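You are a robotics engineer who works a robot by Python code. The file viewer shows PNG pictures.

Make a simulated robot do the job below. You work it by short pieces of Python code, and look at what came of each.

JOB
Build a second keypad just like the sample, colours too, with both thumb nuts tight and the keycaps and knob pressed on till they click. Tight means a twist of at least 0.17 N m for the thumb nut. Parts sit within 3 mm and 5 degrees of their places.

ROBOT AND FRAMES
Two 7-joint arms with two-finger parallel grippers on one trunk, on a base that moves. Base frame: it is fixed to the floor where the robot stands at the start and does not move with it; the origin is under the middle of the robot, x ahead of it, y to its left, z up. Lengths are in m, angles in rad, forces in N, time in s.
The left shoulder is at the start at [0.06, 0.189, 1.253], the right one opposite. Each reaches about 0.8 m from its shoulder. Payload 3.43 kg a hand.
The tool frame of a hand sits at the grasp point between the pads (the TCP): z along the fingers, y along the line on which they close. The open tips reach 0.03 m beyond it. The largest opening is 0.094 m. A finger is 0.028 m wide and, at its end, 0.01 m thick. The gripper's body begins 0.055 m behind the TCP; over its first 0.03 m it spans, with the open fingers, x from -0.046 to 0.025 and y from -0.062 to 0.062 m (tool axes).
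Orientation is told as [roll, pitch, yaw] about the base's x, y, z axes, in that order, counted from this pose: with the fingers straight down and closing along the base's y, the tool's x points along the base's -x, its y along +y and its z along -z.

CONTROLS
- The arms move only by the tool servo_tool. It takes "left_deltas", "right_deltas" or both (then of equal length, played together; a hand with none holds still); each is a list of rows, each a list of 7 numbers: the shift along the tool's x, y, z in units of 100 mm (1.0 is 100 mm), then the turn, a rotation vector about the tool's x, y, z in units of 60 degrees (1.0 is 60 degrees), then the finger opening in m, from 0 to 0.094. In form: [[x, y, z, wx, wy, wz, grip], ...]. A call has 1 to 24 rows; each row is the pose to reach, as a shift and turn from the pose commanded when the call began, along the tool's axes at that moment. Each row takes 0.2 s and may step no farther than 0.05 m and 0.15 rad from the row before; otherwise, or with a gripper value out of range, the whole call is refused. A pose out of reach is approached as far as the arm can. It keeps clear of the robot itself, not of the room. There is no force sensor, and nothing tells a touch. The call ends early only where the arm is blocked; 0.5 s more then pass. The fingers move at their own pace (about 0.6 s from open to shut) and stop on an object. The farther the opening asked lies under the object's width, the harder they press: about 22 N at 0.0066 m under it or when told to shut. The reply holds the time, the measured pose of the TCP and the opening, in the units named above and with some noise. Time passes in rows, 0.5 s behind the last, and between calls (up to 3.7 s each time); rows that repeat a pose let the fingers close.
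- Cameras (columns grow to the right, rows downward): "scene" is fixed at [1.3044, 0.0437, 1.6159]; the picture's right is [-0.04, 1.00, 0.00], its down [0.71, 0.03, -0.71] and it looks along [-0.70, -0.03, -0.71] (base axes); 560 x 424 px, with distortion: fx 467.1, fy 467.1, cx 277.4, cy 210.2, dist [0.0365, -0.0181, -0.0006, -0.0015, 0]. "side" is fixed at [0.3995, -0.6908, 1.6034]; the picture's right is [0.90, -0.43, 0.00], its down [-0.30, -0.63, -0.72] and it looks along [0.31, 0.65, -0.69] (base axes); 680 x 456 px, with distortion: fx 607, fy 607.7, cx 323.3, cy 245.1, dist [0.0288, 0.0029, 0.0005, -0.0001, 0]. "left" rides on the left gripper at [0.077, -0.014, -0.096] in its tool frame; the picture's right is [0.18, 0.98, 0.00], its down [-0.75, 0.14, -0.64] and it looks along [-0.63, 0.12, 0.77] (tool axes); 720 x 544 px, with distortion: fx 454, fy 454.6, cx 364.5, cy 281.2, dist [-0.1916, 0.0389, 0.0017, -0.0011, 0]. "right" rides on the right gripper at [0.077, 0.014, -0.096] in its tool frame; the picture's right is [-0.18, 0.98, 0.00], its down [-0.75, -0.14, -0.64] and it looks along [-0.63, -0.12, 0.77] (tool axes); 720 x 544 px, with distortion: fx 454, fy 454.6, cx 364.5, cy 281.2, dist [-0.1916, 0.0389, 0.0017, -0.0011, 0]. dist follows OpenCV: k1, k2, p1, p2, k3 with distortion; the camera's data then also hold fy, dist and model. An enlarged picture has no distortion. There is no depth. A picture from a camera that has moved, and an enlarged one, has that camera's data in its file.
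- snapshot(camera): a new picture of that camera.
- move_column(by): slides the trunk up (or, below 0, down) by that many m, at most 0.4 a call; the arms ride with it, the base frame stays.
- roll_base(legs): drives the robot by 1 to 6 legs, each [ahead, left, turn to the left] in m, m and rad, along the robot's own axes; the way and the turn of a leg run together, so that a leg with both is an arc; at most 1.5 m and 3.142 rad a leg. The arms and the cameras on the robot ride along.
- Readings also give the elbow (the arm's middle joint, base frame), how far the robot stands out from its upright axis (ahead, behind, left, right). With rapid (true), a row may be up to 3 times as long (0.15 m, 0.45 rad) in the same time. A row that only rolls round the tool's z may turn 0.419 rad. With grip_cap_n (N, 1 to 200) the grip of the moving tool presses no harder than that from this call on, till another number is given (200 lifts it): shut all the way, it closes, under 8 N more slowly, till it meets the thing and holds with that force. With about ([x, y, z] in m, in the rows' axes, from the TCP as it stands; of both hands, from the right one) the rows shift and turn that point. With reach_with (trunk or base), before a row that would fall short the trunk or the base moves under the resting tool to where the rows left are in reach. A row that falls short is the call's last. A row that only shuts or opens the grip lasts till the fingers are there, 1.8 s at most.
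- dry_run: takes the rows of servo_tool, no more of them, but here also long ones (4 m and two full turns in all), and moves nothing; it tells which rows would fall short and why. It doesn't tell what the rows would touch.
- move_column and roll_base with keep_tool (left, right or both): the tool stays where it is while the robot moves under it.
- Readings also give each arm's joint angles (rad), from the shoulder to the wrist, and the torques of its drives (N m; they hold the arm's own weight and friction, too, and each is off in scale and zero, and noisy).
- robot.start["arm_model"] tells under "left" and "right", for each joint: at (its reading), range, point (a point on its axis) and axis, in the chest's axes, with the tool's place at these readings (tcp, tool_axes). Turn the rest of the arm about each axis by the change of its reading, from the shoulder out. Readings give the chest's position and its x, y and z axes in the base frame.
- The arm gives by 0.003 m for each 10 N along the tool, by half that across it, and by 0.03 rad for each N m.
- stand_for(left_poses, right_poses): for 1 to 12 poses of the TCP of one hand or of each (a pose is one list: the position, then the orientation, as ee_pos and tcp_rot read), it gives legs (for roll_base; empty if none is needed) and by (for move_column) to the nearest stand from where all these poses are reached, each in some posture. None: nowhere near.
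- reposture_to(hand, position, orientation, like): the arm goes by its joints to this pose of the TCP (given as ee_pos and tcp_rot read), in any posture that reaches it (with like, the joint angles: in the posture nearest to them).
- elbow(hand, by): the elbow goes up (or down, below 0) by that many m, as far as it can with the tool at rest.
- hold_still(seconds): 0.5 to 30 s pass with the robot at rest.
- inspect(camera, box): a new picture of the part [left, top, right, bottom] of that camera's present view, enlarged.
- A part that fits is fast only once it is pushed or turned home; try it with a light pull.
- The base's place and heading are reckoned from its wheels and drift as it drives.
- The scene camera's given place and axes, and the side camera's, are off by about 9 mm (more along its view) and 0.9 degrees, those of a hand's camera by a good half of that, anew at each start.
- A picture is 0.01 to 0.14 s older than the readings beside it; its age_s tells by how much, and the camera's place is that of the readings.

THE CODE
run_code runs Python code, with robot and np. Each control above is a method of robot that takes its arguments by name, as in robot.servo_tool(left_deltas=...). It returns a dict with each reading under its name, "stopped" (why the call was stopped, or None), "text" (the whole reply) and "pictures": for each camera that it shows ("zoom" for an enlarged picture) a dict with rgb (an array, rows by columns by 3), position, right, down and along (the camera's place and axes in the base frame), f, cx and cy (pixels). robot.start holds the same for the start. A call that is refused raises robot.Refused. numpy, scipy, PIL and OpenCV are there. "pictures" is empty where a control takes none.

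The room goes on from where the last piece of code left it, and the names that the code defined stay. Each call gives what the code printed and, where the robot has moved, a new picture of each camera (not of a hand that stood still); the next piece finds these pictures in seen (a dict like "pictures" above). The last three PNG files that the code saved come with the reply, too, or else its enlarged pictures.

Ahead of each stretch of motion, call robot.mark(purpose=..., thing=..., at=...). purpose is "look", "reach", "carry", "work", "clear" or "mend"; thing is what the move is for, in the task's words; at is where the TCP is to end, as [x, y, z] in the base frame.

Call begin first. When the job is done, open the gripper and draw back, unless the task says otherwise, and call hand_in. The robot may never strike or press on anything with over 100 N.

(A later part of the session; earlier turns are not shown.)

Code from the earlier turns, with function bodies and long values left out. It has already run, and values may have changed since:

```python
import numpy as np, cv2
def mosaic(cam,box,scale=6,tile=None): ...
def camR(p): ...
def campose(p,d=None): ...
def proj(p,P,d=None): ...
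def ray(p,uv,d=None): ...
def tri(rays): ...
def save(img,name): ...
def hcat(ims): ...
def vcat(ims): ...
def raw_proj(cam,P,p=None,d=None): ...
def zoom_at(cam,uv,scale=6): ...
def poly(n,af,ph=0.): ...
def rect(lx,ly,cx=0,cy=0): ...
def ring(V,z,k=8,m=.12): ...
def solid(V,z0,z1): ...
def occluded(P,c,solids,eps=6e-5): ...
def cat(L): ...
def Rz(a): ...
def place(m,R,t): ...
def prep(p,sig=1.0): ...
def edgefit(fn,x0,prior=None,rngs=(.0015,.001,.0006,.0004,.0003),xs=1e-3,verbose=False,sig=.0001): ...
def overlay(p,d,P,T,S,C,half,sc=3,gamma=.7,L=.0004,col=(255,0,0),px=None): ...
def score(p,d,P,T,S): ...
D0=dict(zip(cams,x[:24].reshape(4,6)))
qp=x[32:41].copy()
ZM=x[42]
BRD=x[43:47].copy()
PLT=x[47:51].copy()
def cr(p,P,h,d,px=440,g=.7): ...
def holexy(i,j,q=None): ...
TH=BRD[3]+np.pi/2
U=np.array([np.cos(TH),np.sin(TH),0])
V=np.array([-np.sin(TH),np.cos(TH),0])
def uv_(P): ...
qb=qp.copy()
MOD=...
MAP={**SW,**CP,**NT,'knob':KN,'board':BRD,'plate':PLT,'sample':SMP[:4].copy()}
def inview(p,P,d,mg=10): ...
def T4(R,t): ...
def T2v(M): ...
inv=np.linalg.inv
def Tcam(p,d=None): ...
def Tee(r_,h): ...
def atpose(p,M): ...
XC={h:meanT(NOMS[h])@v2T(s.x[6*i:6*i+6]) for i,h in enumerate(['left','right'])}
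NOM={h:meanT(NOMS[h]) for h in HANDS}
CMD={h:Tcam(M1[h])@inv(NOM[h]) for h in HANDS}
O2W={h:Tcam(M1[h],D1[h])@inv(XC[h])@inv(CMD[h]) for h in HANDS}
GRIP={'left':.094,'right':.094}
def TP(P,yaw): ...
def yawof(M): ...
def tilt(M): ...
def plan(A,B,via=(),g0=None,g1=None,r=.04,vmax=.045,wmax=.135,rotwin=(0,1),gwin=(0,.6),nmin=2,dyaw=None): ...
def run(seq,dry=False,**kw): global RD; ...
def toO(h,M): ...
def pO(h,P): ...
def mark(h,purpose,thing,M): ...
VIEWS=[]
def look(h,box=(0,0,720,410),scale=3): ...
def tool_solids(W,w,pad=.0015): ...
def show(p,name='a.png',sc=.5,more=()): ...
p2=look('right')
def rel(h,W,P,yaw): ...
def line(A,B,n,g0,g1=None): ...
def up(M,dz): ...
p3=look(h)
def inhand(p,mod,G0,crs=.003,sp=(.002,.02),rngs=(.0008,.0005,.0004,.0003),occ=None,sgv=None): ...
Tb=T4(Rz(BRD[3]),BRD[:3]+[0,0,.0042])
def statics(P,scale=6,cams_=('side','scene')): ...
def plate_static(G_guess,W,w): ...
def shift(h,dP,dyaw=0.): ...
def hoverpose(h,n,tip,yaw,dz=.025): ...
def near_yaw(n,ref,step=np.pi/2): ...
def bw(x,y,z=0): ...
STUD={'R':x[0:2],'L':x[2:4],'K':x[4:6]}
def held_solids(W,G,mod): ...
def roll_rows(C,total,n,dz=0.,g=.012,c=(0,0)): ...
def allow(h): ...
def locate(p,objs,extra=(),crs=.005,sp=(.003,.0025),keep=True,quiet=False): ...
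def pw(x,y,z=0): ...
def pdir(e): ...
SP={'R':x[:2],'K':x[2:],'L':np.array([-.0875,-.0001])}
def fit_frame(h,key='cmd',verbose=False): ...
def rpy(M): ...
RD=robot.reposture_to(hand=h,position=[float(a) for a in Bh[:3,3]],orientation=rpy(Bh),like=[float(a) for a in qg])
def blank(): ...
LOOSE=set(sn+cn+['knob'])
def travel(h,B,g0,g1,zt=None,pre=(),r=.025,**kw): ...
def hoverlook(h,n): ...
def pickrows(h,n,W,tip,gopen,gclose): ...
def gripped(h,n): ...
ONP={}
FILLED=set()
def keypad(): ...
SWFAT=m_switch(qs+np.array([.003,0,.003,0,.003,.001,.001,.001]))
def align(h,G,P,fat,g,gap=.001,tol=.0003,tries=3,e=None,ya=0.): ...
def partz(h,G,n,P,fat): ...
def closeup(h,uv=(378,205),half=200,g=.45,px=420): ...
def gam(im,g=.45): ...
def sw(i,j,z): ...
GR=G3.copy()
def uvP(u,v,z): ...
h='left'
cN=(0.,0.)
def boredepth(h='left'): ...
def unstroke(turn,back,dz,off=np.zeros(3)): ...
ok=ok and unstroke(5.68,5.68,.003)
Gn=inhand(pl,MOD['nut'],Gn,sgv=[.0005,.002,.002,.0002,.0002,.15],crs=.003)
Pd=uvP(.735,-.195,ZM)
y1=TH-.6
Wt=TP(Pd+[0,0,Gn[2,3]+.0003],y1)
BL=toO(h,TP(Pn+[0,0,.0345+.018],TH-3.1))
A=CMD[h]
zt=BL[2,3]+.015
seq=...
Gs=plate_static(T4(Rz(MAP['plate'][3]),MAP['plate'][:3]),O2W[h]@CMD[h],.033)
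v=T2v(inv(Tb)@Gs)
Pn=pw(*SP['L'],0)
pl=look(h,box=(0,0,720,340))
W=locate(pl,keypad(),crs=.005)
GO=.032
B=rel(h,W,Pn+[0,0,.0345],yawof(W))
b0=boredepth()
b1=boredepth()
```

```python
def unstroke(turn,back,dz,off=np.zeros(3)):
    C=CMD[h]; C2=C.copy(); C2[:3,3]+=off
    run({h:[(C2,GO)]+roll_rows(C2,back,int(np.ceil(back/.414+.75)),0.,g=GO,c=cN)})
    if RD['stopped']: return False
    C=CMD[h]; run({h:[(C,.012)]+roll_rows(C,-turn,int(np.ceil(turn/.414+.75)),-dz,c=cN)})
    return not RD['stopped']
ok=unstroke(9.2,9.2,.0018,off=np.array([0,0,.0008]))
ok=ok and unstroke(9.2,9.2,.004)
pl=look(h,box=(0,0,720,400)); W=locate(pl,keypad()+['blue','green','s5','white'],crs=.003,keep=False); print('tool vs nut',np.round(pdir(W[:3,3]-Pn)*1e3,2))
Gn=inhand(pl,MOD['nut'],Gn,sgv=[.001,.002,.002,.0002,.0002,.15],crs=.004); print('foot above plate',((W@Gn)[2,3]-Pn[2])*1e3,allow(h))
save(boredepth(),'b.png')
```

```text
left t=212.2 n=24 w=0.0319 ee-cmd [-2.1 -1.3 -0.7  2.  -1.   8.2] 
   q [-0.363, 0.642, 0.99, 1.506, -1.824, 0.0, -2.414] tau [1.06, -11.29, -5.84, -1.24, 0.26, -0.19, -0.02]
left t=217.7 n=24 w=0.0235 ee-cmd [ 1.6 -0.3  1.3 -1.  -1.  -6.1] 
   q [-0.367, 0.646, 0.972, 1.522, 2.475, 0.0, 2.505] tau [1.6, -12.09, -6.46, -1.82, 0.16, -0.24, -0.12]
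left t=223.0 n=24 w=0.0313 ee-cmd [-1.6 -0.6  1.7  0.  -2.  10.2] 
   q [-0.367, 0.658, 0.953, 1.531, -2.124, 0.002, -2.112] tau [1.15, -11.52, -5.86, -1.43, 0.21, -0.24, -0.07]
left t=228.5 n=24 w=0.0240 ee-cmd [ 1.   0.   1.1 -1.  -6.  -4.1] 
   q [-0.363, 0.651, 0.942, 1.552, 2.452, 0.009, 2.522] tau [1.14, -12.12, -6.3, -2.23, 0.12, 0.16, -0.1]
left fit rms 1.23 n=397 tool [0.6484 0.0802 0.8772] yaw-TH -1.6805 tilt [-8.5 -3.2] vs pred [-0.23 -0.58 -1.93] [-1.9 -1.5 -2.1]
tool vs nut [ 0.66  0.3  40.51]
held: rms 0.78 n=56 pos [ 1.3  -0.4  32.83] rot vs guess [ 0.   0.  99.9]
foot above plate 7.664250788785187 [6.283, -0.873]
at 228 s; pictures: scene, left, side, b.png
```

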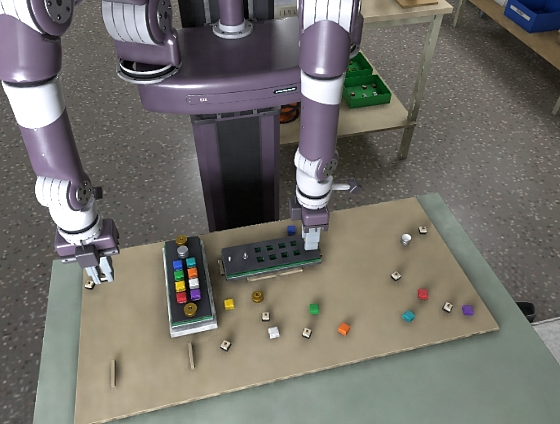

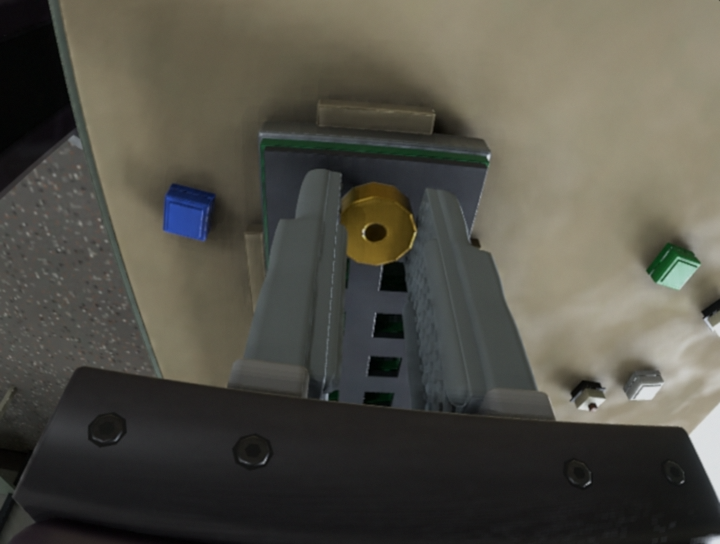

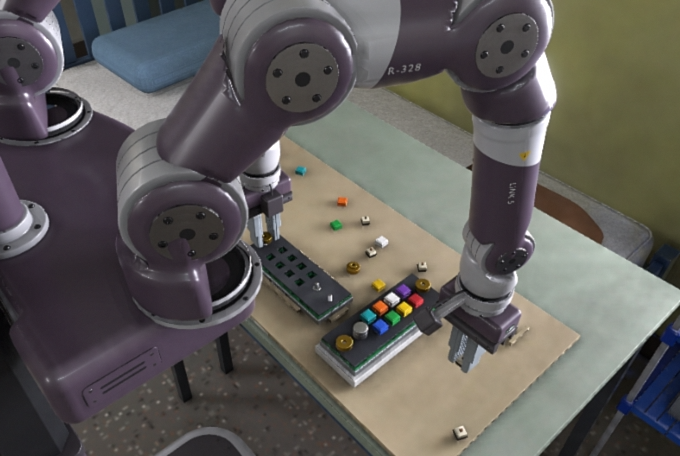

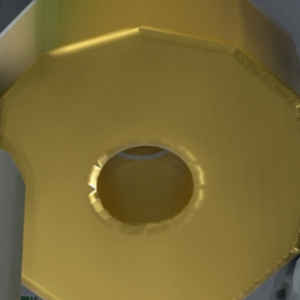

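```python
def cw(A,B): return (yawof(B)-yawof(A))%(2*np.pi)-2*np.pi
Pd=uvP(.69,-.025,ZM)
B=toO(h,TP(Pd+[0,0,Gn[2,3]+.0008],TH+3.1)); A=CMD[h]; zt=A[2,3]+.025
seq=plan(A,B,via=[np.r_[A[:2,3],zt],np.r_[B[:2,3],zt]],g0=.012,g1=.012,r=.02,vmax=.03,wmax=.3,rotwin=(.1,.85),dyaw=cw(A,B))
seq=seq[:-1]+[(up(B,.002),.012),(B,.012)]
mark(h,'mend','set the left thumb nut down for now',B)
run({h:seq+[(B,.012),(B,.034)]},rapid=True)
MAP['nutA']=np.r_[Pd,0]; del ONP['nutA']
yP=MAP['plate'][3]+np.pi
BL=toO(h,TP(pw(0,0,.027+.02),yP)); A=CMD[h]; zt=BL[2,3]+.017
seq=plan(A,BL,via=[np.r_[A[:2,3],zt],np.r_[BL[:2,3],zt]],g0=.034,g1=.085,r=.02,vmax=.03,wmax=.3,rotwin=(.12,.8),gwin=(.2,.6),dyaw=cw(A,BL))
if not RD['stopped']:
    mark(h,'mend','the plate, to lift it off for the switches',up(BL,-.02))
    run({h:seq},rapid=True)
pl=look(h,box=(200,0,560,400)); W=locate(pl,keypad(),crs=.005); print('tool vs plate',np.round(pdir(W[:3,3]-pw(0,0))*1e3,2)); show(pl,sc=.35)
```

```text
left t=231.3 n=12 w=0.0339 ee-cmd [ 0.2 -0.5  1.7 -2.   1.   2.9] 
   q [-0.066, 0.88, 0.764, 1.494, 1.55, 0.002, 1.621] tau [0.68, -13.26, -5.69, -1.51, 0.19, -0.13, -0.06]
left t=233.9 n=10 w=0.0855 ee-cmd [-1.7  0.1  0.2 -1.  -1.  -1.3] 
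   q [-0.611, 0.969, 0.368, 1.803, 1.058, 0.002, 1.126] tau [0.4, -14.4, -5.91, -1.74, 0.25, -0.1, -0.01]
left fit rms 1.24 n=178 tool [ 0.6711 -0.002   0.8837] yaw-TH 1.5632 tilt [0.8 0.9] vs pred [-2.66  1.47  0.54] [ 0.6  0.  -1.9]
tool vs plate [-1.56 -0.54 46.99]
at 234 s; pictures: scene, left, side, a.png
```

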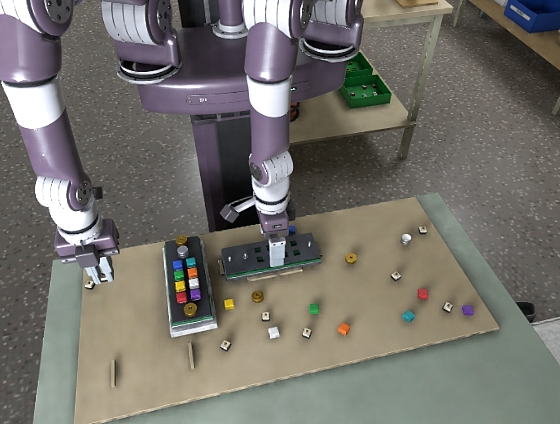

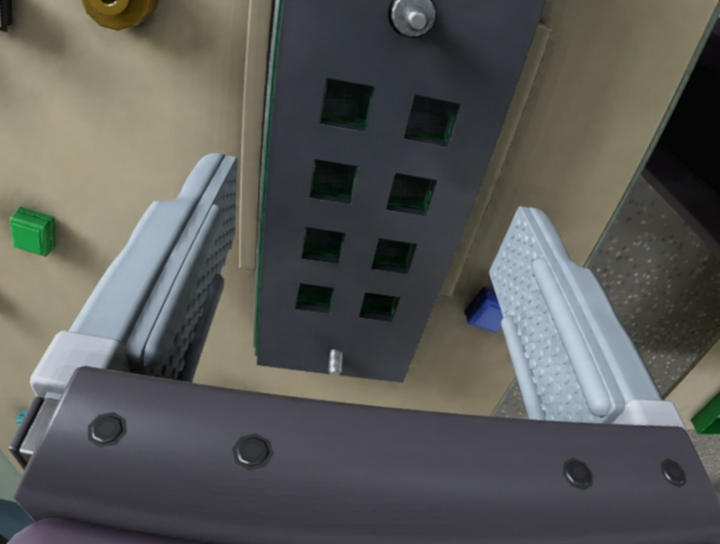

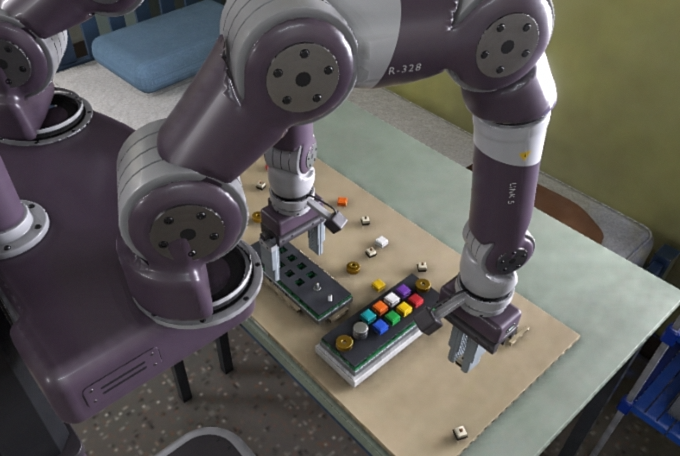

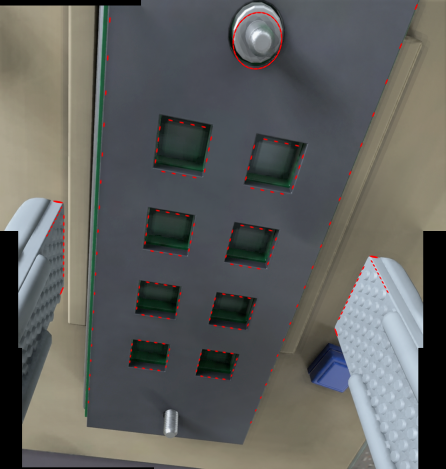

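```python
TPL=.0035
def sil_rect(Vv,c,z0,t,hole,k,m,both=False):
    P,T=ring(Vv,z0,k,m); N=np.c_[T[:,1],-T[:,0],np.zeros(len(T))]*(-1 if hole else 1)
    face=((c-P)*N).sum(1)>0; P2=P.copy(); P2[face,2]-=t
    if both: return np.vstack([P2,P[face]]),np.vstack([T,T[face]])
    return P2,T
def plate_sil(c,skip=(),t=None,wh=None,Ly=None,both=True):
    t=TPL if t is None else t; wh=qp[3] if wh is None else wh; Ly=qp[1] if Ly is None else Ly
    L=[sil_rect(rect(qp[0],Ly),c,0,t,False,24,.04,both)]
    for i in range(4):
        for j in range(2):
            if (i,j) not in skip: L.append(sil_rect(rect(wh,wh,*holexy(i,j)[:2]),c,0,t,True,4,.25,both))
    return (*cat(L),[])
# calibrate thickness and sizes on the earlier close views (plate on its risers)
G3=inv(p3['W'])@T4(Rz(PLT[3]),PLT[:3])
def fn(x):
    out=[]
    for k,p_ in enumerate((p2,p3)):
        M=T4(Rz(PLT[3]),PLT[:3]); Cm=inv(M)@p_['meas']; q=atpose(p_,Cm); m=plate_sil(Cm[:3,3],t=x[0],wh=x[1],Ly=x[2])
        out.append((q,x[3+6*k:9+6*k],m[0],m[1],tool_solids(inv(M)@p_['W'],p_['w'])))
    return out
x=edgefit(fn,np.r_[.0035,qp[3],qp[1],np.zeros(12)],lambda x:x[3:]/.003,rngs=(.0007,.0005,.0003,.0002)); print(x[:3]*1e3,edgefit.last['rms'],edgefit.last['n'])
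TPL=x[0]; qp[3]=x[1]; qp[1]=x[2]
def search3(q,P,T,S,rng=(.003,.003,.002),step=.0004):
    """best shift of the model (map axes) by the edge score"""
    R,c=campose(q); v=~occluded(P,c,S)&inview(q,P,None,40); P=P[v];T=T[v]; g=prep(q)
    uv=proj(q,P); t=proj(q,P+T*1e-4)-uv; t/=np.linalg.norm(t,axis=1,keepdims=True)+1e-12; n=np.c_[-t[:,1],t[:,0]]; k=max(1.5,.0003*q['f']/np.median((P-c)@R[:,2]))
    J=np.stack([(proj(q,P+np.eye(3)[a]*.001)-uv)/.001 for a in range(3)],-1)
    Dv=np.stack(np.meshgrid(*[np.arange(-r_,r_+1e-9,step) for r_ in rng],indexing='ij'),-1).reshape(-1,3)
    X=uv[None]+np.einsum('pia,da->dpi',J,Dv); a=(X+k*n).astype(np.float32); b=(X-k*n).astype(np.float32)
    sc=np.sqrt(np.linalg.norm(cv2.remap(g,a[...,0],a[...,1],1,borderMode=1)-cv2.remap(g,b[...,0],b[...,1],1,borderMode=1),axis=2)).mean(1)
    return Dv[sc.argmax()],sc.max()
def locate2(p,mfun,extra=(),keep=False,rng=(.004,.004,.003),name=None):
    """hand pose in the map from one rigid thing (mfun(camera place) -> model in the map)"""
    h=p['h']; W0=O2W[h]@p['rep']@inv(NOM[h]); best=None
    for dy in (-.008,0,.008):
        W1=W0.copy(); W1[:3,:3]=Rz(dy)@W0[:3,:3]; q=atpose(p,W1@XC[h]); m=mfun(q['position']); S=list(m[2])+tool_solids(W1,p['w'])+list(extra)
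        d,sc=search3(q,m[0],m[1],S,rng,.0005)
        if best is None or sc>best[0]: W1[:3,3]-=d; best=(sc,W1)
    W1=best[1]; q=atpose(p,W1@XC[h]); m=mfun(q['position']); S=list(m[2])+tool_solids(W1,p['w'])+list(extra)
    v=inview(q,m[0],None)&~occluded(m[0],q['position'],S); P,T=m[0][v],m[1][v]; Rc=camR(q)
    d=edgefit(lambda d:[(q,d,P,T,[])],np.zeros(6),lambda d:np.r_[d[:3]/.002,(Rc@d[3:])/np.array([.001,.001,.005])],rngs=(.0005,.0004,.0003,.00025))
    Cm=Tcam(q,d); W=Cm@inv(XC[h]); p.update(meas=Cm,W=W,PT=(P,T),rms=edgefit.last['rms'])
    print(h,'rms %.2f n=%d'%(p['rms'],edgefit.last['n'][0]),'yaw %.4f'%(yawof(W)-TH),'tilt',np.round(tilt(W)*1e3,1),'vs pred',np.round((W[:3,3]-W0[:3,3])*1e3,1))
    if keep: VIEWS.append(dict(h=h,rep=p['rep'],meas=Cm,ee=p['ee'],cmd=p['cmd'],w=p['w']))
    return W
def plate_at(pose):
    M=T4(Rz(pose[3]),pose[:3])
    return lambda c: place(plate_sil((inv(M)@np.r_[c,1])[:3],FILLED),M[:3,:3],M[:3,3])
VIEWS.pop()
W=locate2(pl,plate_at(MAP['plate'])); print('tool vs plate',np.round(pdir(W[:3,3]-pw(0,0))*1e3,2)); show(pl,sc=.5)
```

```text
[ 3.4349 14.4671 71.2965] 0.658327090961276 [242, 226]
left rms 0.81 n=247 yaw 1.5609 tilt [3.5 2.3] vs pred [-3.4  2.7 -1.3]
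tool vs plate [-2.98 -0.89 45.14]
at 234 s; pictures: a.png
```

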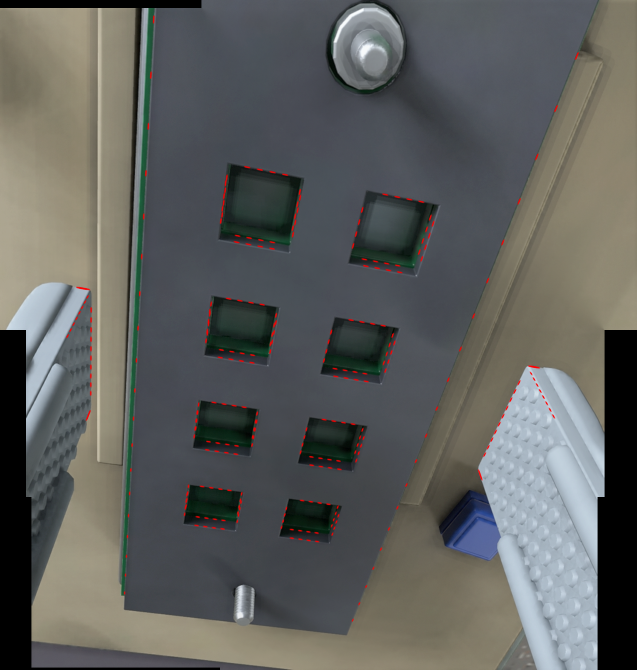

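```python
O2W[h][:3,3]+=np.array([-.002,.001,-.0005])
B=rel(h,W,pw(0,0,.0268),MAP['plate'][3]+np.pi)
run({h:line(CMD[h],B,3,.085)})
pl=look(h,box=(260,0,520,400)); W=locate2(pl,plate_at(MAP['plate'])); e=pdir(W[:3,3]-pw(0,0,.0268)); print('tool vs grasp',np.round(e*1e3,2))
B=CMD[h] if (abs(e[2])<.0006 and abs(e[1])<.0007) else rel(h,W,pw(e[0],0,.0268),yawof(W))
run({h:[(B,.085)]*(B is not CMD[h])+[(B,.064)]})
pl=look(h,box=(260,0,520,400)); W=locate2(pl,plate_at(MAP['plate'])); Gp=inv(W)@T4(Rz(MAP['plate'][3]),MAP['plate'][:3]); print('plate in the grip',Gp[:3,3]*1e3); show(pl,sc=.4)
```

```text
left t=234.8 n=3 w=0.0855 ee-cmd [-0.7  0.6  1.2 -1.  -1.  -1.6] 
   q [-0.62, 1.0, 0.422, 1.717, 1.063, 0.002, 1.129] tau [0.66, -14.45, -5.43, -1.6, 0.24, -0.1, -0.04]
left rms 0.71 n=222 yaw 1.5614 tilt [1.9 3.8] vs pred [-0.1  0.1 -1.3]
tool vs grasp [ 0.91 -0.62  0.57]
left t=235.7 n=1 w=0.0716 ee-cmd [ 0.9 -1.8  1.5  3.   0.   0.4] 
   q [-0.621, 0.988, 0.449, 1.702, 1.065, -0.002, 1.131] tau [0.47, -14.04, -5.72, -1.3, 0.24, -0.17, -0.03]
left rms 0.79 n=221 yaw 1.5612 tilt [ 2.9 -3.2] vs pred [-1.6  0.9  0.7]
plate in the grip [-0.8393 -0.1229 26.8446]
at 236 s; pictures: scene, left, side, a.png
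```

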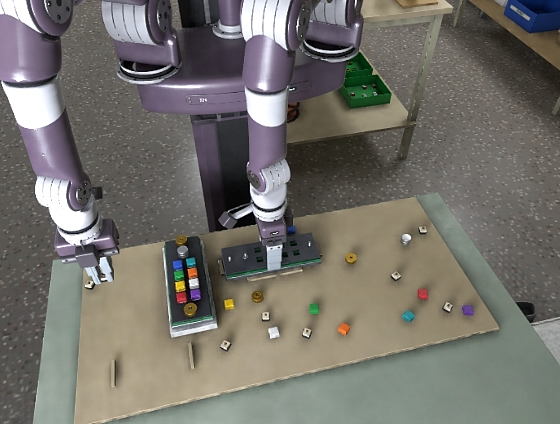

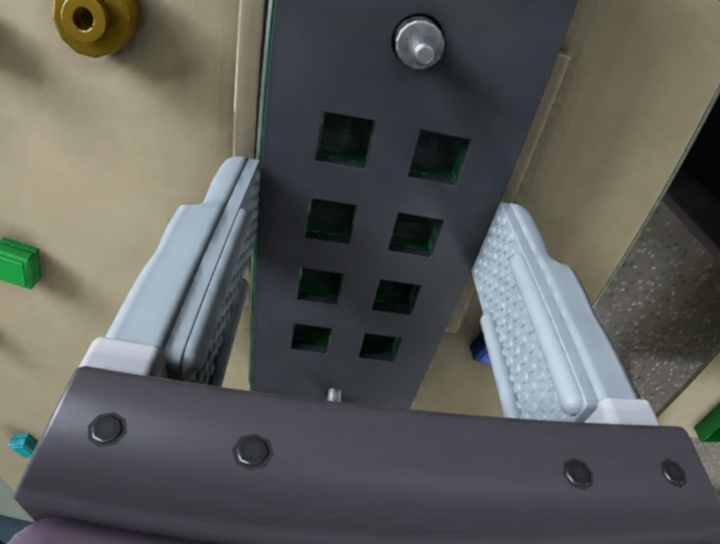

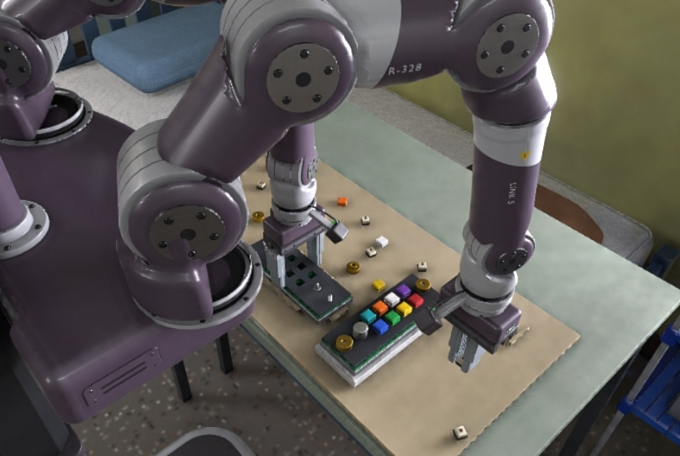

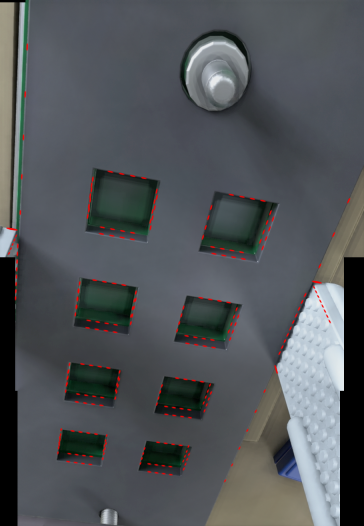

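```python
ims=[]
for n in ['nutB','nutA']:
    zz=statics(MAP[n][:3]+[0,0,.006]); ims.append(hcat([cr(z,MAP[n][:3]+[0,0,.006],.035,D0[c],px=420) for c,z in zz.items()]))
save(vcat(ims),'a.png')
```

```text
at 236 s; pictures: a.png
```

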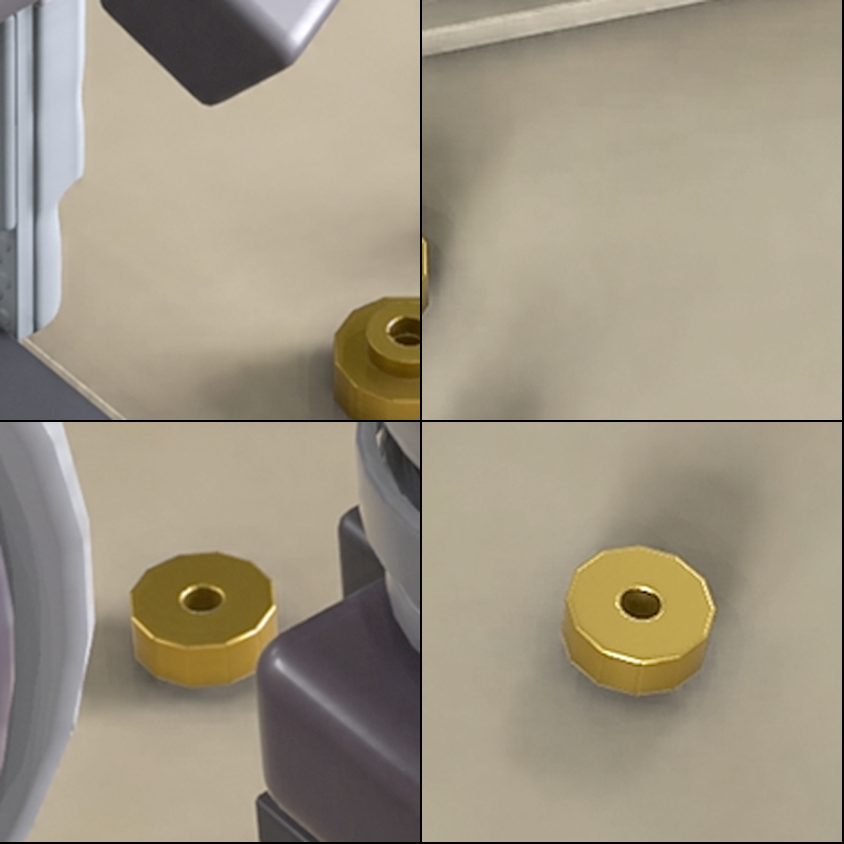

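```python
O2W[h]=fit_frame(h)[0]; A=CMD[h]
Pp=uvP(.59,.045,ZM+TPL)
B=toO(h,TP(Pp+[0,0,Gp[2,3]-.0003],TH+np.pi/2)); A1=up(A,.022); zt=A[2,3]+.042
seq=[(up(A,.003),.064),(up(A,.009),.064),(A1,.064)]+plan(A1,up(B,.002),via=[np.r_[A[:2,3],zt],np.r_[B[:2,3],zt]],g0=.064,g1=.064,r=.025,vmax=.035)+[(B,.064)]
print(len(seq)); mark(h,'mend','lift the plate off and lay it aside until the switches are in',B)
run({h:seq})
pl=look(h,box=(260,0,520,400)); FILLED=set()
q=atpose(pl,inv(Gp)@XC[h]); m=plate_sil(q['position']); Gi=inv(Gp)
d=edgefit(lambda d:[(q,d,m[0],m[1],tool_solids(Gi,pl['w']))],np.zeros(6),lambda d:d/.003,rngs=(.001,.0005,.0003)); print('slip in the grip',d*1e3,edgefit.last['rms']); blank()
```

```text
15
left t=239.0 n=15 w=0.0716 ee-cmd [-3.4  0.1 -1.9  0.   3.  -1.1] 
   q [0.23, 0.339, 1.655, 1.141, 0.644, 0.007, 0.707] tau [0.43, -7.04, -4.74, -0.94, 0.2, -0.24, -0.07]
slip in the grip [-0.3597  0.0868  0.1818  1.524   2.4612  1.2137] 0.7535978840258198
at 239 s; pictures: scene, left, side
```

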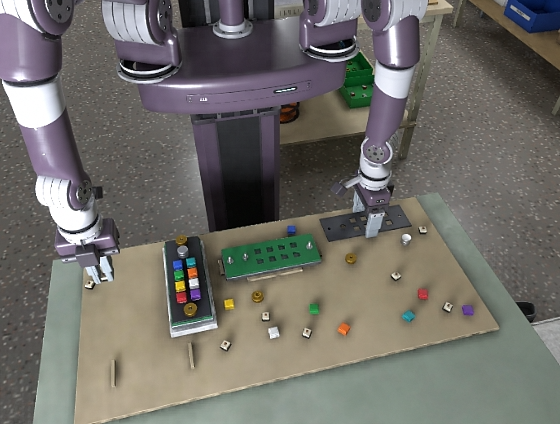

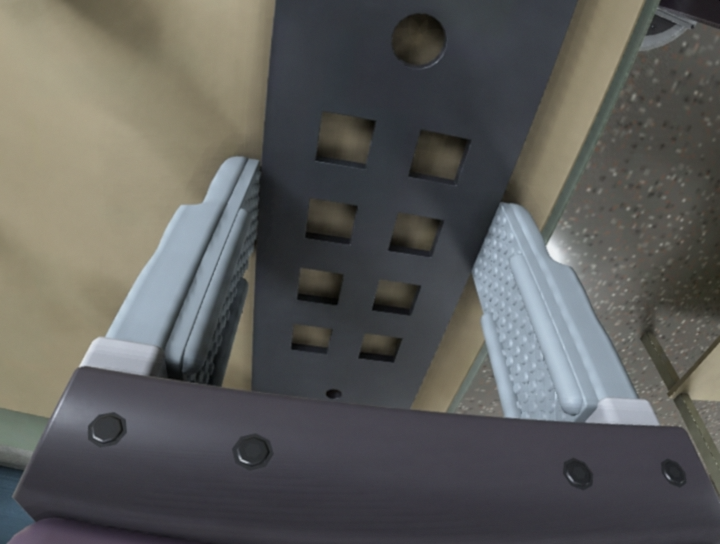

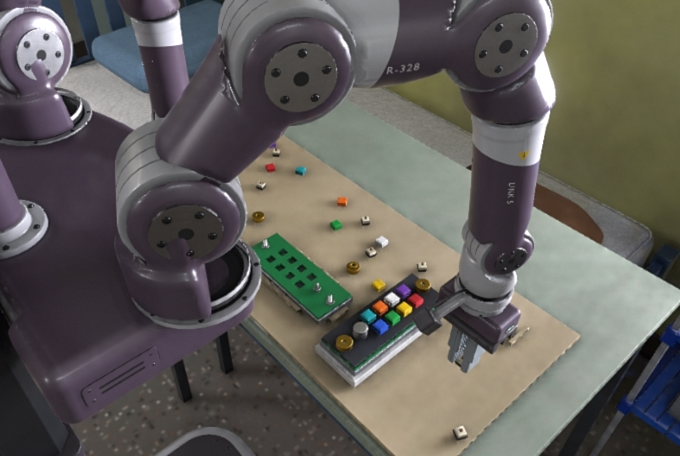

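```python
TBD=.0047
def board_sil(c,skip=(),t=None,wh=None):
    t=TBD if t is None else t; wh=qb[3] if wh is None else wh
    L=[ring(rect(qb[0],qb[1]),0,24,.04)]
    for i in range(4):
        for j in range(2):
            if (i,j) not in skip: L.append(sil_rect(rect(wh,wh,*holexy(i,j)[:2]),c,0,t,True,4,.25,True))
    return (*cat(L),[])
def KM(): return T4(Rz(KP[3]),KP[:3])
def kw_(x,y,z=0): return KP[:3]+Rz(KP[3])@np.array([x,y,z])
def kdir(e): return Rz(KP[3]).T@e
POSTS=[solid(poly(12,.0075)+STUD[k],0,.018) for k in 'RLK']+[solid(poly(12,.013)+STUD['K'],0,.006)]
ONB={}
def board_at(c):
    M=KM(); m=board_sil((inv(M)@np.r_[c,1])[:3],FILLED); S=POSTS+sum([place(SWFAT,np.eye(3),t)[2] for t in ONB.values()],[])
    return place((m[0],m[1],S),M[:3,:3],M[:3,3])
def board_static(extra=()):
    global KP
    ps={'side':mosaic('side',[240,222,360,325]),'scene':mosaic('scene',[212,218,330,285])}; K0=KP.copy()
    def fn(x):
        M=T4(Rz(K0[3]+x[2]),K0[:3]+np.r_[x[:2],0]); out=[]
        for c,p in ps.items():
            m=board_sil((inv(M)@np.r_[campose(p,D0[c])[1],1])[:3],FILLED); S=POSTS+sum([place(SWFAT,np.eye(3),t)[2] for t in ONB.values()],[])
            m=place((m[0],m[1],S),M[:3,:3],M[:3,3]); out.append((p,D0[c],m[0],m[1],m[2]+list(extra)))
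        return out
    x=edgefit(fn,np.zeros(3),lambda x:x/.01,rngs=(.001,.0006,.0004)); KP=K0+np.r_[x[:2],0,x[2]]; print('board moved',x*1e3,'rms %.2f'%edgefit.last['rms']); return ps
KP=np.r_[MAP['plate'][:2],BRD[2],MAP['plate'][3]]; board_static()
PLATE_ASIDE=np.r_[Pp,TH-np.pi/2]
# the turned-over nut
zz=statics(uvP(.735,-.24,ZM+.008)); Pq=tri([ray(z,np.array(np.nonzero((z['rgb'][...,0].astype(int)-z['rgb'][...,2]>70)&(np.hypot(*(np.indices(z['rgb'].shape[:2])[::-1]-proj(z,uvP(.735,-.24,ZM+.008),D0[c])[0][:,None,None]))<.025*z['f'])) [::-1]).mean(1),D0[c]) for c,z in zz.items()]); print('nutB',uv_(Pq))
MAP['nutB']=np.r_[Pq[:2],ZM,0]
h='left'; A=CMD[h]; yL=near_yaw('s6',TH); BL=hoverpose(h,'s6',.0073,yL)
sL=travel(h,BL,.08,.026,pre=[(A,.08),(A,.08)],zt=.885,rotwin=(.1,.75),gwin=(.25,.85))
def carry2(h,G,P,yaw,g,clear,zt,rotwin=(.08,.8),rise=True):
    Wt=TP(np.array(P)+[0,0,clear+G[2,3]],yaw); Wt[:3,3]-=Wt[:3,:3]@np.r_[G[:2,3],0]
    B=toO(h,Wt); A=CMD[h]; zt=pO(h,[0,0,zt])[2]
    return plan(A,B,via=[np.r_[A[:2,3],zt]]*rise+[np.r_[B[:2,3],zt]],g0=g,g1=g,r=.025,vmax=.04,rotwin=rotwin),B
h='right'; n='s2'; ij=(0,0); G=GR.copy(); P=kw_(*holexy(*ij)); O2W[h]=fit_frame(h)[0]
sR,B=carry2(h,G,P,KP[3]+np.pi/2,.004,.005,.922,rise=False)
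print(len(sL),len(sR),run({'left':sL,'right':sR},dry=True)['text'])
mark(h,'carry','the switch into its hole in the board',up(B,-.01))
run({'left':sL,'right':sR})
def held_fit(p,G,mod): return inhand(p,mod,G,sgv=[.002,.002,.00002,.0002,.0002,.02],crs=.001)
def meas2(h,G,P,fat,ref=None,box=(150,60,720,340),keep=False,rng=(.003,.003,.002)):
    global W,pl
    pl=look(h,box=box); W0=O2W[h]@pl['rep']@inv(NOM[h]); W=locate2(pl,ref or board_at,extra=held_solids(W0,G,fat),keep=keep,rng=rng)
    M=W@G; e=M[:3,3]-P; ya=(np.arctan2(M[1,0],M[0,0])-KP[3]+np.pi/4)%(np.pi/2)-np.pi/4
    print('   part vs target',np.round(kdir(e)*1e3,2),'yaw %.1f mrad'%(ya*1e3)); return e,ya
e,ya=meas2(h,G,P,SWFAT,keep=True,rng=(.004,.004,.003)); show(pl,sc=.5)
```

```text
board moved [0.0712 0.1365 0.6223] rms 0.94
nutB [ 0.7367 -0.2434  0.818 ]
15 11 every row is in reach
left t=243.0 n=15 w=0.0264 ee-cmd [-1.  -0.2  2.5  4.   4.   1. ] 
   q [0.148, 0.902, 0.646, 1.347, 0.017, 0.246, 0.211] tau [0.58, -15.03, -6.43, -2.63, 0.17, -0.17, -0.06]
right t=243.0 n=15 w=0.0124 ee-cmd [-0.3  0.5  1.1 -0.   4.   0.3] 
   q [-0.55, 0.749, 0.822, 1.569, 0.443, 0.002, 0.103] tau [0.35, -12.21, -6.61, -0.69, 0.01, -0.07, -0.09]
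right rms 0.97 n=202 yaw -0.0099 tilt [0.5 4.1] vs pred [ 0.9  0.3 -2.1]
   part vs target [0.8  0.71 4.24] yaw -2.1 mrad
at 243 s; pictures: scene, right, left, side, a.png
```

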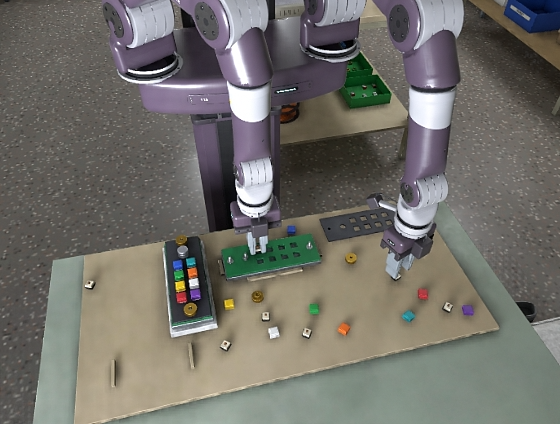

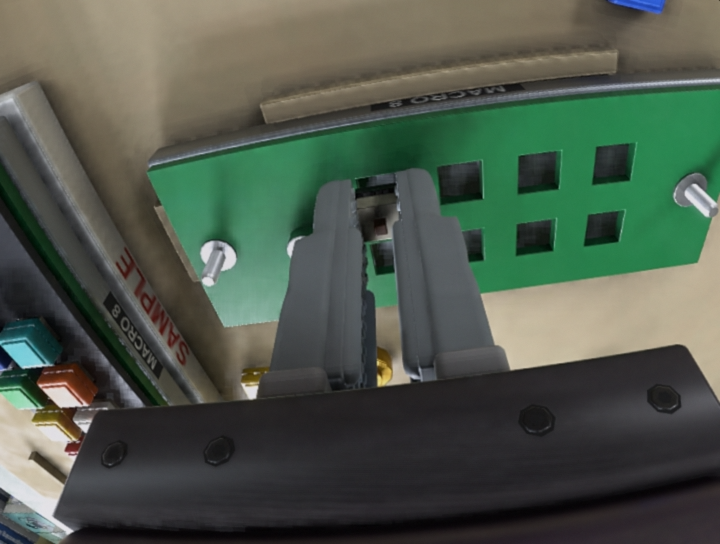

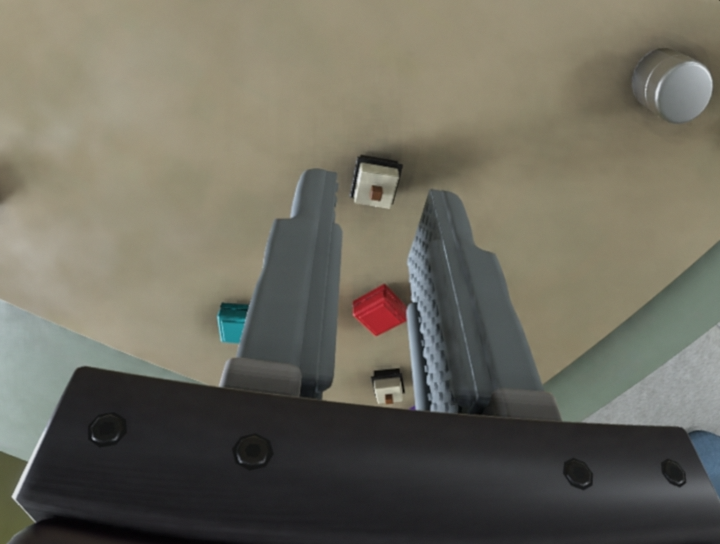

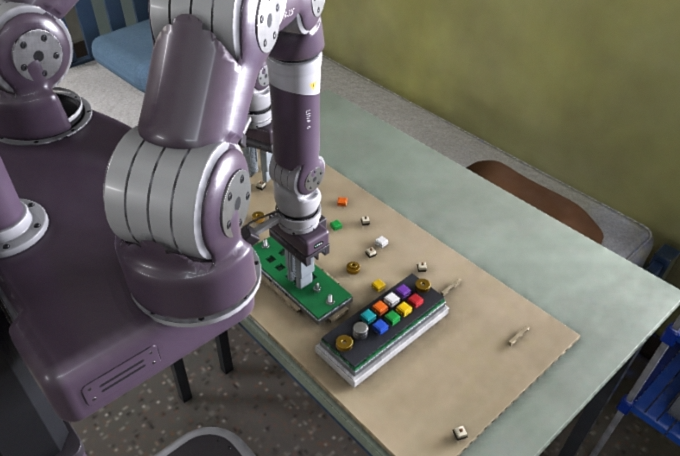

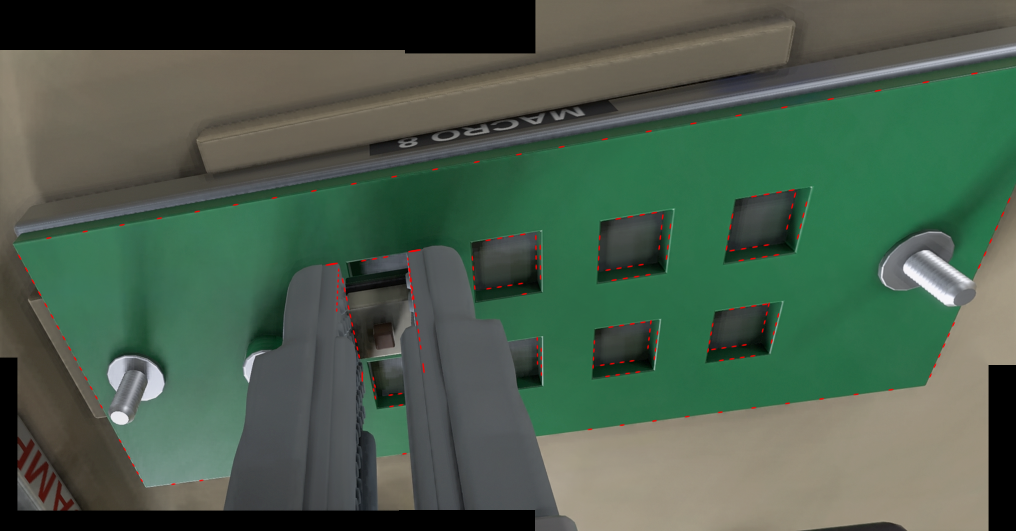

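```python
Cm=inv(KM())@pl['meas']; q=atpose(pl,Cm); Wl=inv(KM())@W; S=POSTS+tool_solids(Wl,pl['w'])+held_solids(Wl,G,SWFAT); qb0=qb.copy()
def fn(x):
    qb[1]=x[2]; m=board_sil(Cm[:3,3],t=x[0],wh=x[1]); return [(q,x[3:],m[0],m[1],S)]
x=edgefit(fn,np.r_[TBD,qb[3],qb[1],np.zeros(6)],lambda x:np.r_[x[3:6]/.003,x[6:]/.001],rngs=(.0006,.0004,.0003)); print(x*1e3,edgefit.last['rms']); TBD=x[0]; qb[3]=x[1]; qb[1]=x[2]
def scene2(h,G,W,mod,fat,Pl,ref=None,rng=.002):
    z=zoom_at('scene',raw_proj('scene',kw_(*Pl),d=D0['scene'])[0]); kp=(ref or board_at)(campose(z,D0['scene'])[1]); S=tool_solids(W,RD[h+'_width']+.001,.0003)
    M=W@G; held=held_solids(W,G,fat); cam=(W@XC[h])[:3,3]; r=(M@[0,0,.006,1])[:3]-cam; r/=np.linalg.norm(r)
    xp=edgefit(lambda x:[(z,D0['scene'],kp[0]+np.r_[x,0],kp[1],list(kp[2])+S+held)],np.zeros(2),lambda x:x/.001,rngs=(.001,.0006,.0004)); off=np.r_[xp,0]
    def pl_(t): return place(mod,M[:3,:3],M[:3,3]+off+r*t)
    ts=np.arange(-rng,rng+1e-9,.0002); sc=[score(z,D0['scene'],*pl_(t)[:2],pl_(t)[2]+S) for t in ts]; t0=ts[np.argmax(sc)]
    t=edgefit(lambda x:[(z,D0['scene'],*pl_(x[0])[:2],pl_(x[0])[2]+S)],[t0],rngs=(.0005,.0004))[0]
    G2=G.copy(); G2[:3,3]+=W[:3,:3].T@r*t
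    print('   scene: ref off',np.round(kdir(off)[:2]*1e3,2),'slide %.2f n=%d rms %.2f'%(t*1e3,edgefit.last['n'][0],edgefit.last['rms']),'grip',np.round(G2[:3,3]*1e3,2))
    m=pl_(t); return G2,overlay(z,D0['scene'],np.vstack([m[0],kp[0]+off]),np.vstack([m[1],kp[1]]),m[2]+S,M[:3,3]+[0,0,.005],.022,px=300,L=.0003)
QUIET=True
_run=run
def run(seq,dry=False,**kw):
    if dry or not QUIET: return _run(seq,dry,**kw)
    import io,contextlib
    with contextlib.redirect_stdout(io.StringIO()): r=_run(seq,**kw)
    if r['stopped']: print('STOPPED',r['stopped']); raise RuntimeError('stopped')
    for h_ in seq:
        q_=r[h_+'_joint angles']; print(' >',h_,'t=%.1f n=%d w=%.4f dz=%.1f j5,6,7 %s tau2 %.1f'%(r['time_s'],len(seq[h_]),r[h_+'_width'],T2v(inv(CMD[h_])@Tee(r,h_))[2]*1e3,q_[4:],r[h_+'_joint torques'][1]))
    return r
def enter(h,G,P,fat,g,e,ya,depth=.0022,tol=.00033,gap=.0013,ref=None,gain=.7):
    """centre over P, then go in by depth; returns the last error"""
    for attempt in range(4):
        for k in range(4):
            if np.abs(kdir(e)[:2]).max()<tol and e[2]>-.0003: break
            dz=gap-e[2] if (e[2]>gap+.001 or e[2]<.0004) else 0
            B=shift(h,[-e[0],-e[1],dz],-ya if abs(ya)>.008 else 0)
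            run({h:line(CMD[h],B,2 if np.linalg.norm(np.r_[e[:2],dz])>.002 else 1,g)}); e,ya=meas2(h,G,P,fat,ref)
        z0=e[2]; B=shift(h,[-e[0]*gain,-e[1]*gain,-z0-depth]); run({h:line(CMD[h],B,2,g)}); e,ya=meas2(h,G,P,fat,ref)
        if e[2]<-depth*.5: return e,ya
        print('   on the rim'); B=shift(h,[-e[0],-e[1],depth+.0012+e[2]*0]); run({h:line(CMD[h],B,2,g)}); e,ya=meas2(h,G,P,fat,ref)
    raise RuntimeError('did not enter')
def seat_switch(h,n,ij,G,e,ya):
    P=kw_(*holexy(*ij)); G=held_fit(pl,G,MOD[n]); G,im=scene2(h,G,W,MOD[n],SWFAT,holexy(*ij)); e=(W@G)[:3,3]-P
    e,ya=enter(h,G,P,SWFAT,.004,e,ya)
    B=shift(h,[-e[0]*.5,-e[1]*.5,-e[2]-.0049-.001]); run({h:line(CMD[h],B,2,.004)}); e,ya=meas2(h,G,P,SWFAT)
    G2=held_fit(pl,G,MOD[n]); G2,im2=scene2(h,G2,W,MOD[n],SWFAT,holexy(*ij),rng=.0012); e=kdir((W@G2)[:3,3]-P); print('SEATED',n,ij,np.round(e*1e3,2))
    if e[2]>-.004: raise RuntimeError('not down')
    FILLED.add(ij); ONB[ij]=holexy(*ij)+[0,0,-.0049]; return hcat([im,im2])
W=locate2(pl,board_at,extra=held_solids(W,G,SWFAT))
save(seat_switch(h,n,ij,G,e,ya),'b.png')
```

```text
[ 4.5965 14.6355 75.2104 -0.2535 -0.0472  0.0439 -0.2513  1.1433  0.406 ] 0.7059081780797712
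right rms 0.79 n=201 yaw -0.0097 tilt [1.2 3. ] vs pred [ 0.9  0.3 -2.1]
held: rms 0.79 n=96 pos [ 0.55  0.12 35.06] rot vs guess [0.  0.  2.2]
   scene: ref off [-0.03 -0.1 ] slide 0.24 n=59 rms 1.03 grip [ 0.42  0.11 35.26]
 > right t=243.9 n=2 w=0.0124 dz=-0.6 j5,6,7 [0.447, 0.002, 0.106] tau2 -11.8
right rms 0.68 n=188 yaw -0.0098 tilt [1.  3.9] vs pred [ 1.2  0.4 -1.7]
   part vs target [-0.21 -0.43  1.15] yaw -4.2 mrad
 > right t=244.1 n=1 w=0.0124 dz=-0.8 j5,6,7 [0.447, 0.002, 0.106] tau2 -11.2
right rms 0.73 n=188 yaw -0.0096 tilt [1.6 3.6] vs pred [ 1.3  0.4 -1.6]
   part vs target [-0.17 -0.21  1.34] yaw -4.0 mrad
 > right t=244.7 n=2 w=0.0124 dz=-0.2 j5,6,7 [0.447, 0.002, 0.106] tau2 -12.3
right rms 0.73 n=186 yaw -0.0098 tilt [1.1 3.3] vs pred [ 0.9 -0.3 -1. ]
   part vs target [-0.07 -0.22 -1.85] yaw -4.2 mrad
 > right t=245.4 n=2 w=0.0124 dz=-1.8 j5,6,7 [0.447, 0.0, 0.105] tau2 -9.6
right rms 0.75 n=183 yaw -0.0099 tilt [2.6 0.3] vs pred [ 1.7  0.2 -1.7]
   part vs target [ 0.08  0.23 -4.33] yaw -4.3 mrad
held: rms 0.85 n=93 pos [ 0.45  0.1  35.27] rot vs guess [ 0.   0.  -3.9]
   scene: ref off [-0.05 -0.11] slide 0.00 n=59 rms 1.01 grip [ 0.45  0.1  35.27]
SEATED s2 (0, 0) [ 0.09  0.2  -4.33]
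at 245 s; pictures: scene, right, side, b.png
```

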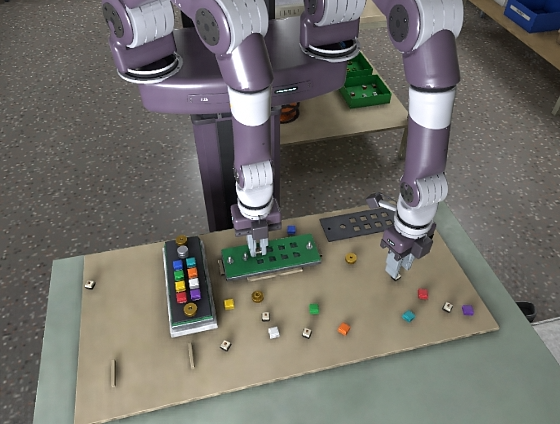

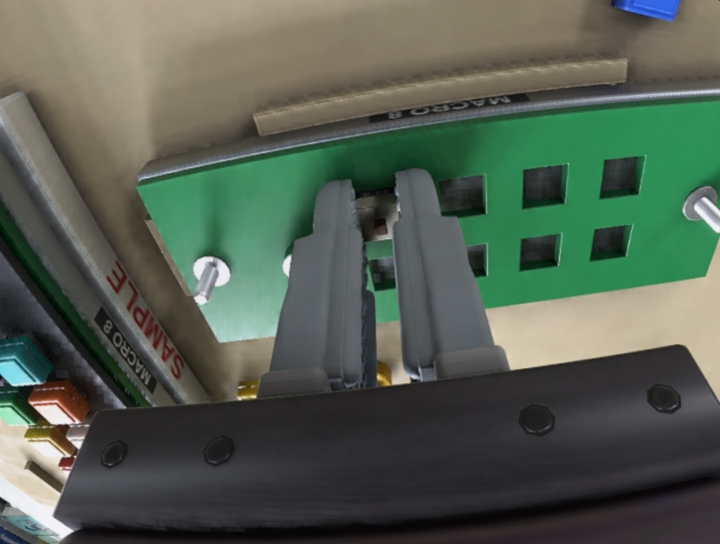

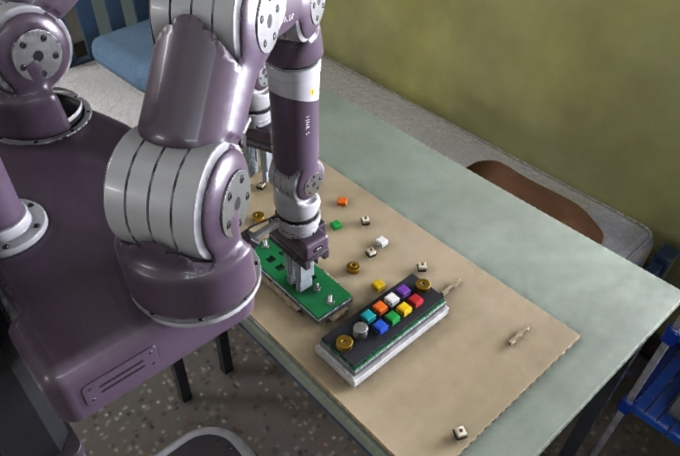

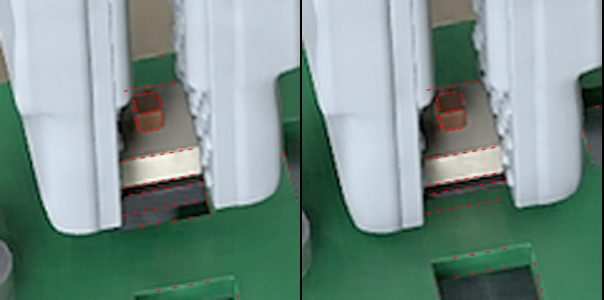

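```python
def near_objs(n,r=.13,k=4):
    o=sorted([m for m in LOOSE if m!=n],key=lambda m:np.linalg.norm(MAP[m][:2]-MAP[n][:2])); o=[m for m in o if np.linalg.norm(MAP[m][:2]-MAP[n][:2])<r][:k]
    return o+(['sample'] if np.linalg.norm(MAP['sample'][:2]-MAP[n][:2])<.22 else [])
def zsafe(h,A,B):
    """height of the TCP for a way from A to B (map): higher where it passes the sample"""
    a,b=uv_(A),uv_(B); return .926 if min(a[1],b[1])<-.305 else .902
def leave_rows(h,nxt,yref,tip,gopen,grel=.0175,unload=.0015,rotwin=(.12,.7),B=None):
    A=up(CMD[h],unload); C=CMD[h]; CMD[h]=A
    if B is None: B=hoverpose(h,nxt,tip,near_yaw(nxt,TH+yref))
    zt=pO(h,[0,0,zsafe(h,(O2W[h]@A)[:3,3],(O2W[h]@B)[:3,3])])[2]
    s=travel(h,B,grel,gopen,pre=[(A,grel),(A,grel)],zt=max(zt,B[2,3]+.012),rotwin=rotwin,gwin=(.3,.8),vmax=.042); CMD[h]=C; return s
def bring_switch(h,n,ij,W_h):
    G=inv(TP(MAP[n][:3]+[0,0,.0373],near_yaw(n,yawof(W_h))))@T4(Rz(MAP[n][3]),MAP[n][:3]); LOOSE.discard(n)
    if not .0115<RD[h+'_width']<.0137: raise RuntimeError('grip width %.4f'%RD[h+'_width'])
    P=kw_(*holexy(*ij)); seq,B=carry2(h,G,P,KP[3]+np.pi/2,.004,.0055,zsafe(h,MAP[n],P),rotwin=(.08,.7))
    mark(h,'carry','the switch into its hole in the board',up(B,-.01)); run({h:seq})
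    e,ya=meas2(h,G,P,SWFAT,keep=True,rng=(.004,.004,.003))
    G=inhand(pl,MOD[n],G,sgv=[.002,.002,.00002,.0002,.0002,.02],crs=.002)
    return seat_switch(h,n,ij,G,e,ya)
def swap(hA,nxt,yref,hB,n,ij,**kw):
    pB,WB=hoverlook(hB,n); sB=pickrows(hB,n,WB,.0073,GRIP[hB],.004); sA=leave_rows(hA,nxt,yref,.0073,.026,**kw)
    mark(hB,'reach','a switch; the other hand lets go and goes to its next part',sB[-1][0]); run({hA:sA,hB:sB})
    O2W[hB]=fit_frame(hB)[0]
    return bring_switch(hB,n,ij,WB)
save(swap('right','s1',-.4,'left','s6',(3,0)),'b.png')
```

```text
left fit rms 1.04 n=312 tool [0.71   0.264  0.8734] yaw-TH 0.3671 tilt [-5.3 -0.4] vs pred [ 1.37 -0.43 -0.95] [ 0.8 -0.3  0.1]
held: rms 1.03 n=115 pos [-0.01  0.96 60.29] rot vs guess [ 0. -0. -5.]
 > right t=249.4 n=15 w=0.0261 dz=1.6 j5,6,7 [0.016, 0.084, -0.26] tau2 -12.1
 > left t=249.4 n=5 w=0.0121 dz=3.1 j5,6,7 [0.04, 0.22, 0.185] tau2 -14.9
 > left t=252.1 n=10 w=0.0121 dz=1.3 j5,6,7 [0.169, 0.002, 0.321] tau2 -11.3
left rms 0.90 n=138 yaw -0.0070 tilt [0.7 0.6] vs pred [ 0.   0.8 -1.6]
   part vs target [-0.38  1.27  4.11] yaw 0.5 mrad
held: rms 0.95 n=66 pos [-0.16  0.15 37.3 ] rot vs guess [-0.   0.  -8.4]
held: rms 0.98 n=66 pos [-0.16  0.15 37.3 ] rot vs guess [-0.   0.  -2.4]
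   scene: ref off [-0.01 -0.28] slide -0.94 n=52 rms 0.76 grip [ 0.33  0.04 36.5 ]
 > left t=252.9 n=2 w=0.0121 dz=1.1 j5,6,7 [0.171, 0.002, 0.319] tau2 -12.2
left rms 0.92 n=134 yaw -0.0098 tilt [1.2 1.6] vs pred [-0.   1.5 -1.4]
   part vs target [-1.05 -0.15  1.66] yaw 8.6 mrad
 > left t=253.3 n=1 w=0.0121 dz=1.9 j5,6,7 [0.169, -0.012, 0.316] tau2 -12.2
left rms 0.89 n=128 yaw -0.0161 tilt [ 0.8 -6.4] vs pred [ 0.2  1.5 -1.3]
   part vs target [-0.28 -0.24  1.3 ] yaw 2.3 mrad
 > left t=254.0 n=2 w=0.0121 dz=-0.1 j5,6,7 [0.173, -0.017, 0.316] tau2 -11.4
left rms 0.86 n=122 yaw -0.0150 tilt [ 2.3 -6.8] vs pred [ 0.1  1.2 -1. ]
   part vs target [ 0.03 -0.36 -1.43] yaw 3.3 mrad
 > left t=254.7 n=2 w=0.0121 dz=-0.6 j5,6,7 [0.171, -0.019, 0.318] tau2 -9.1
left rms 0.93 n=121 yaw -0.0150 tilt [ 1.4 -7.2] vs pred [ 1.1  1.8 -0.5]
   part vs target [ 0.03 -0.37 -4.39] yaw 3.3 mrad
held: rms 0.87 n=65 pos [ 0.28  0.12 36.5 ] rot vs guess [-0.   0.  -2.2]
   scene: ref off [-0.01 -0.31] slide 0.00 n=55 rms 0.96 grip [ 0.28  0.12 36.5 ]
SEATED s6 (3, 0) [-0.06 -0.32 -4.39]
at 255 s; pictures: scene, right, left, side, b.png
```

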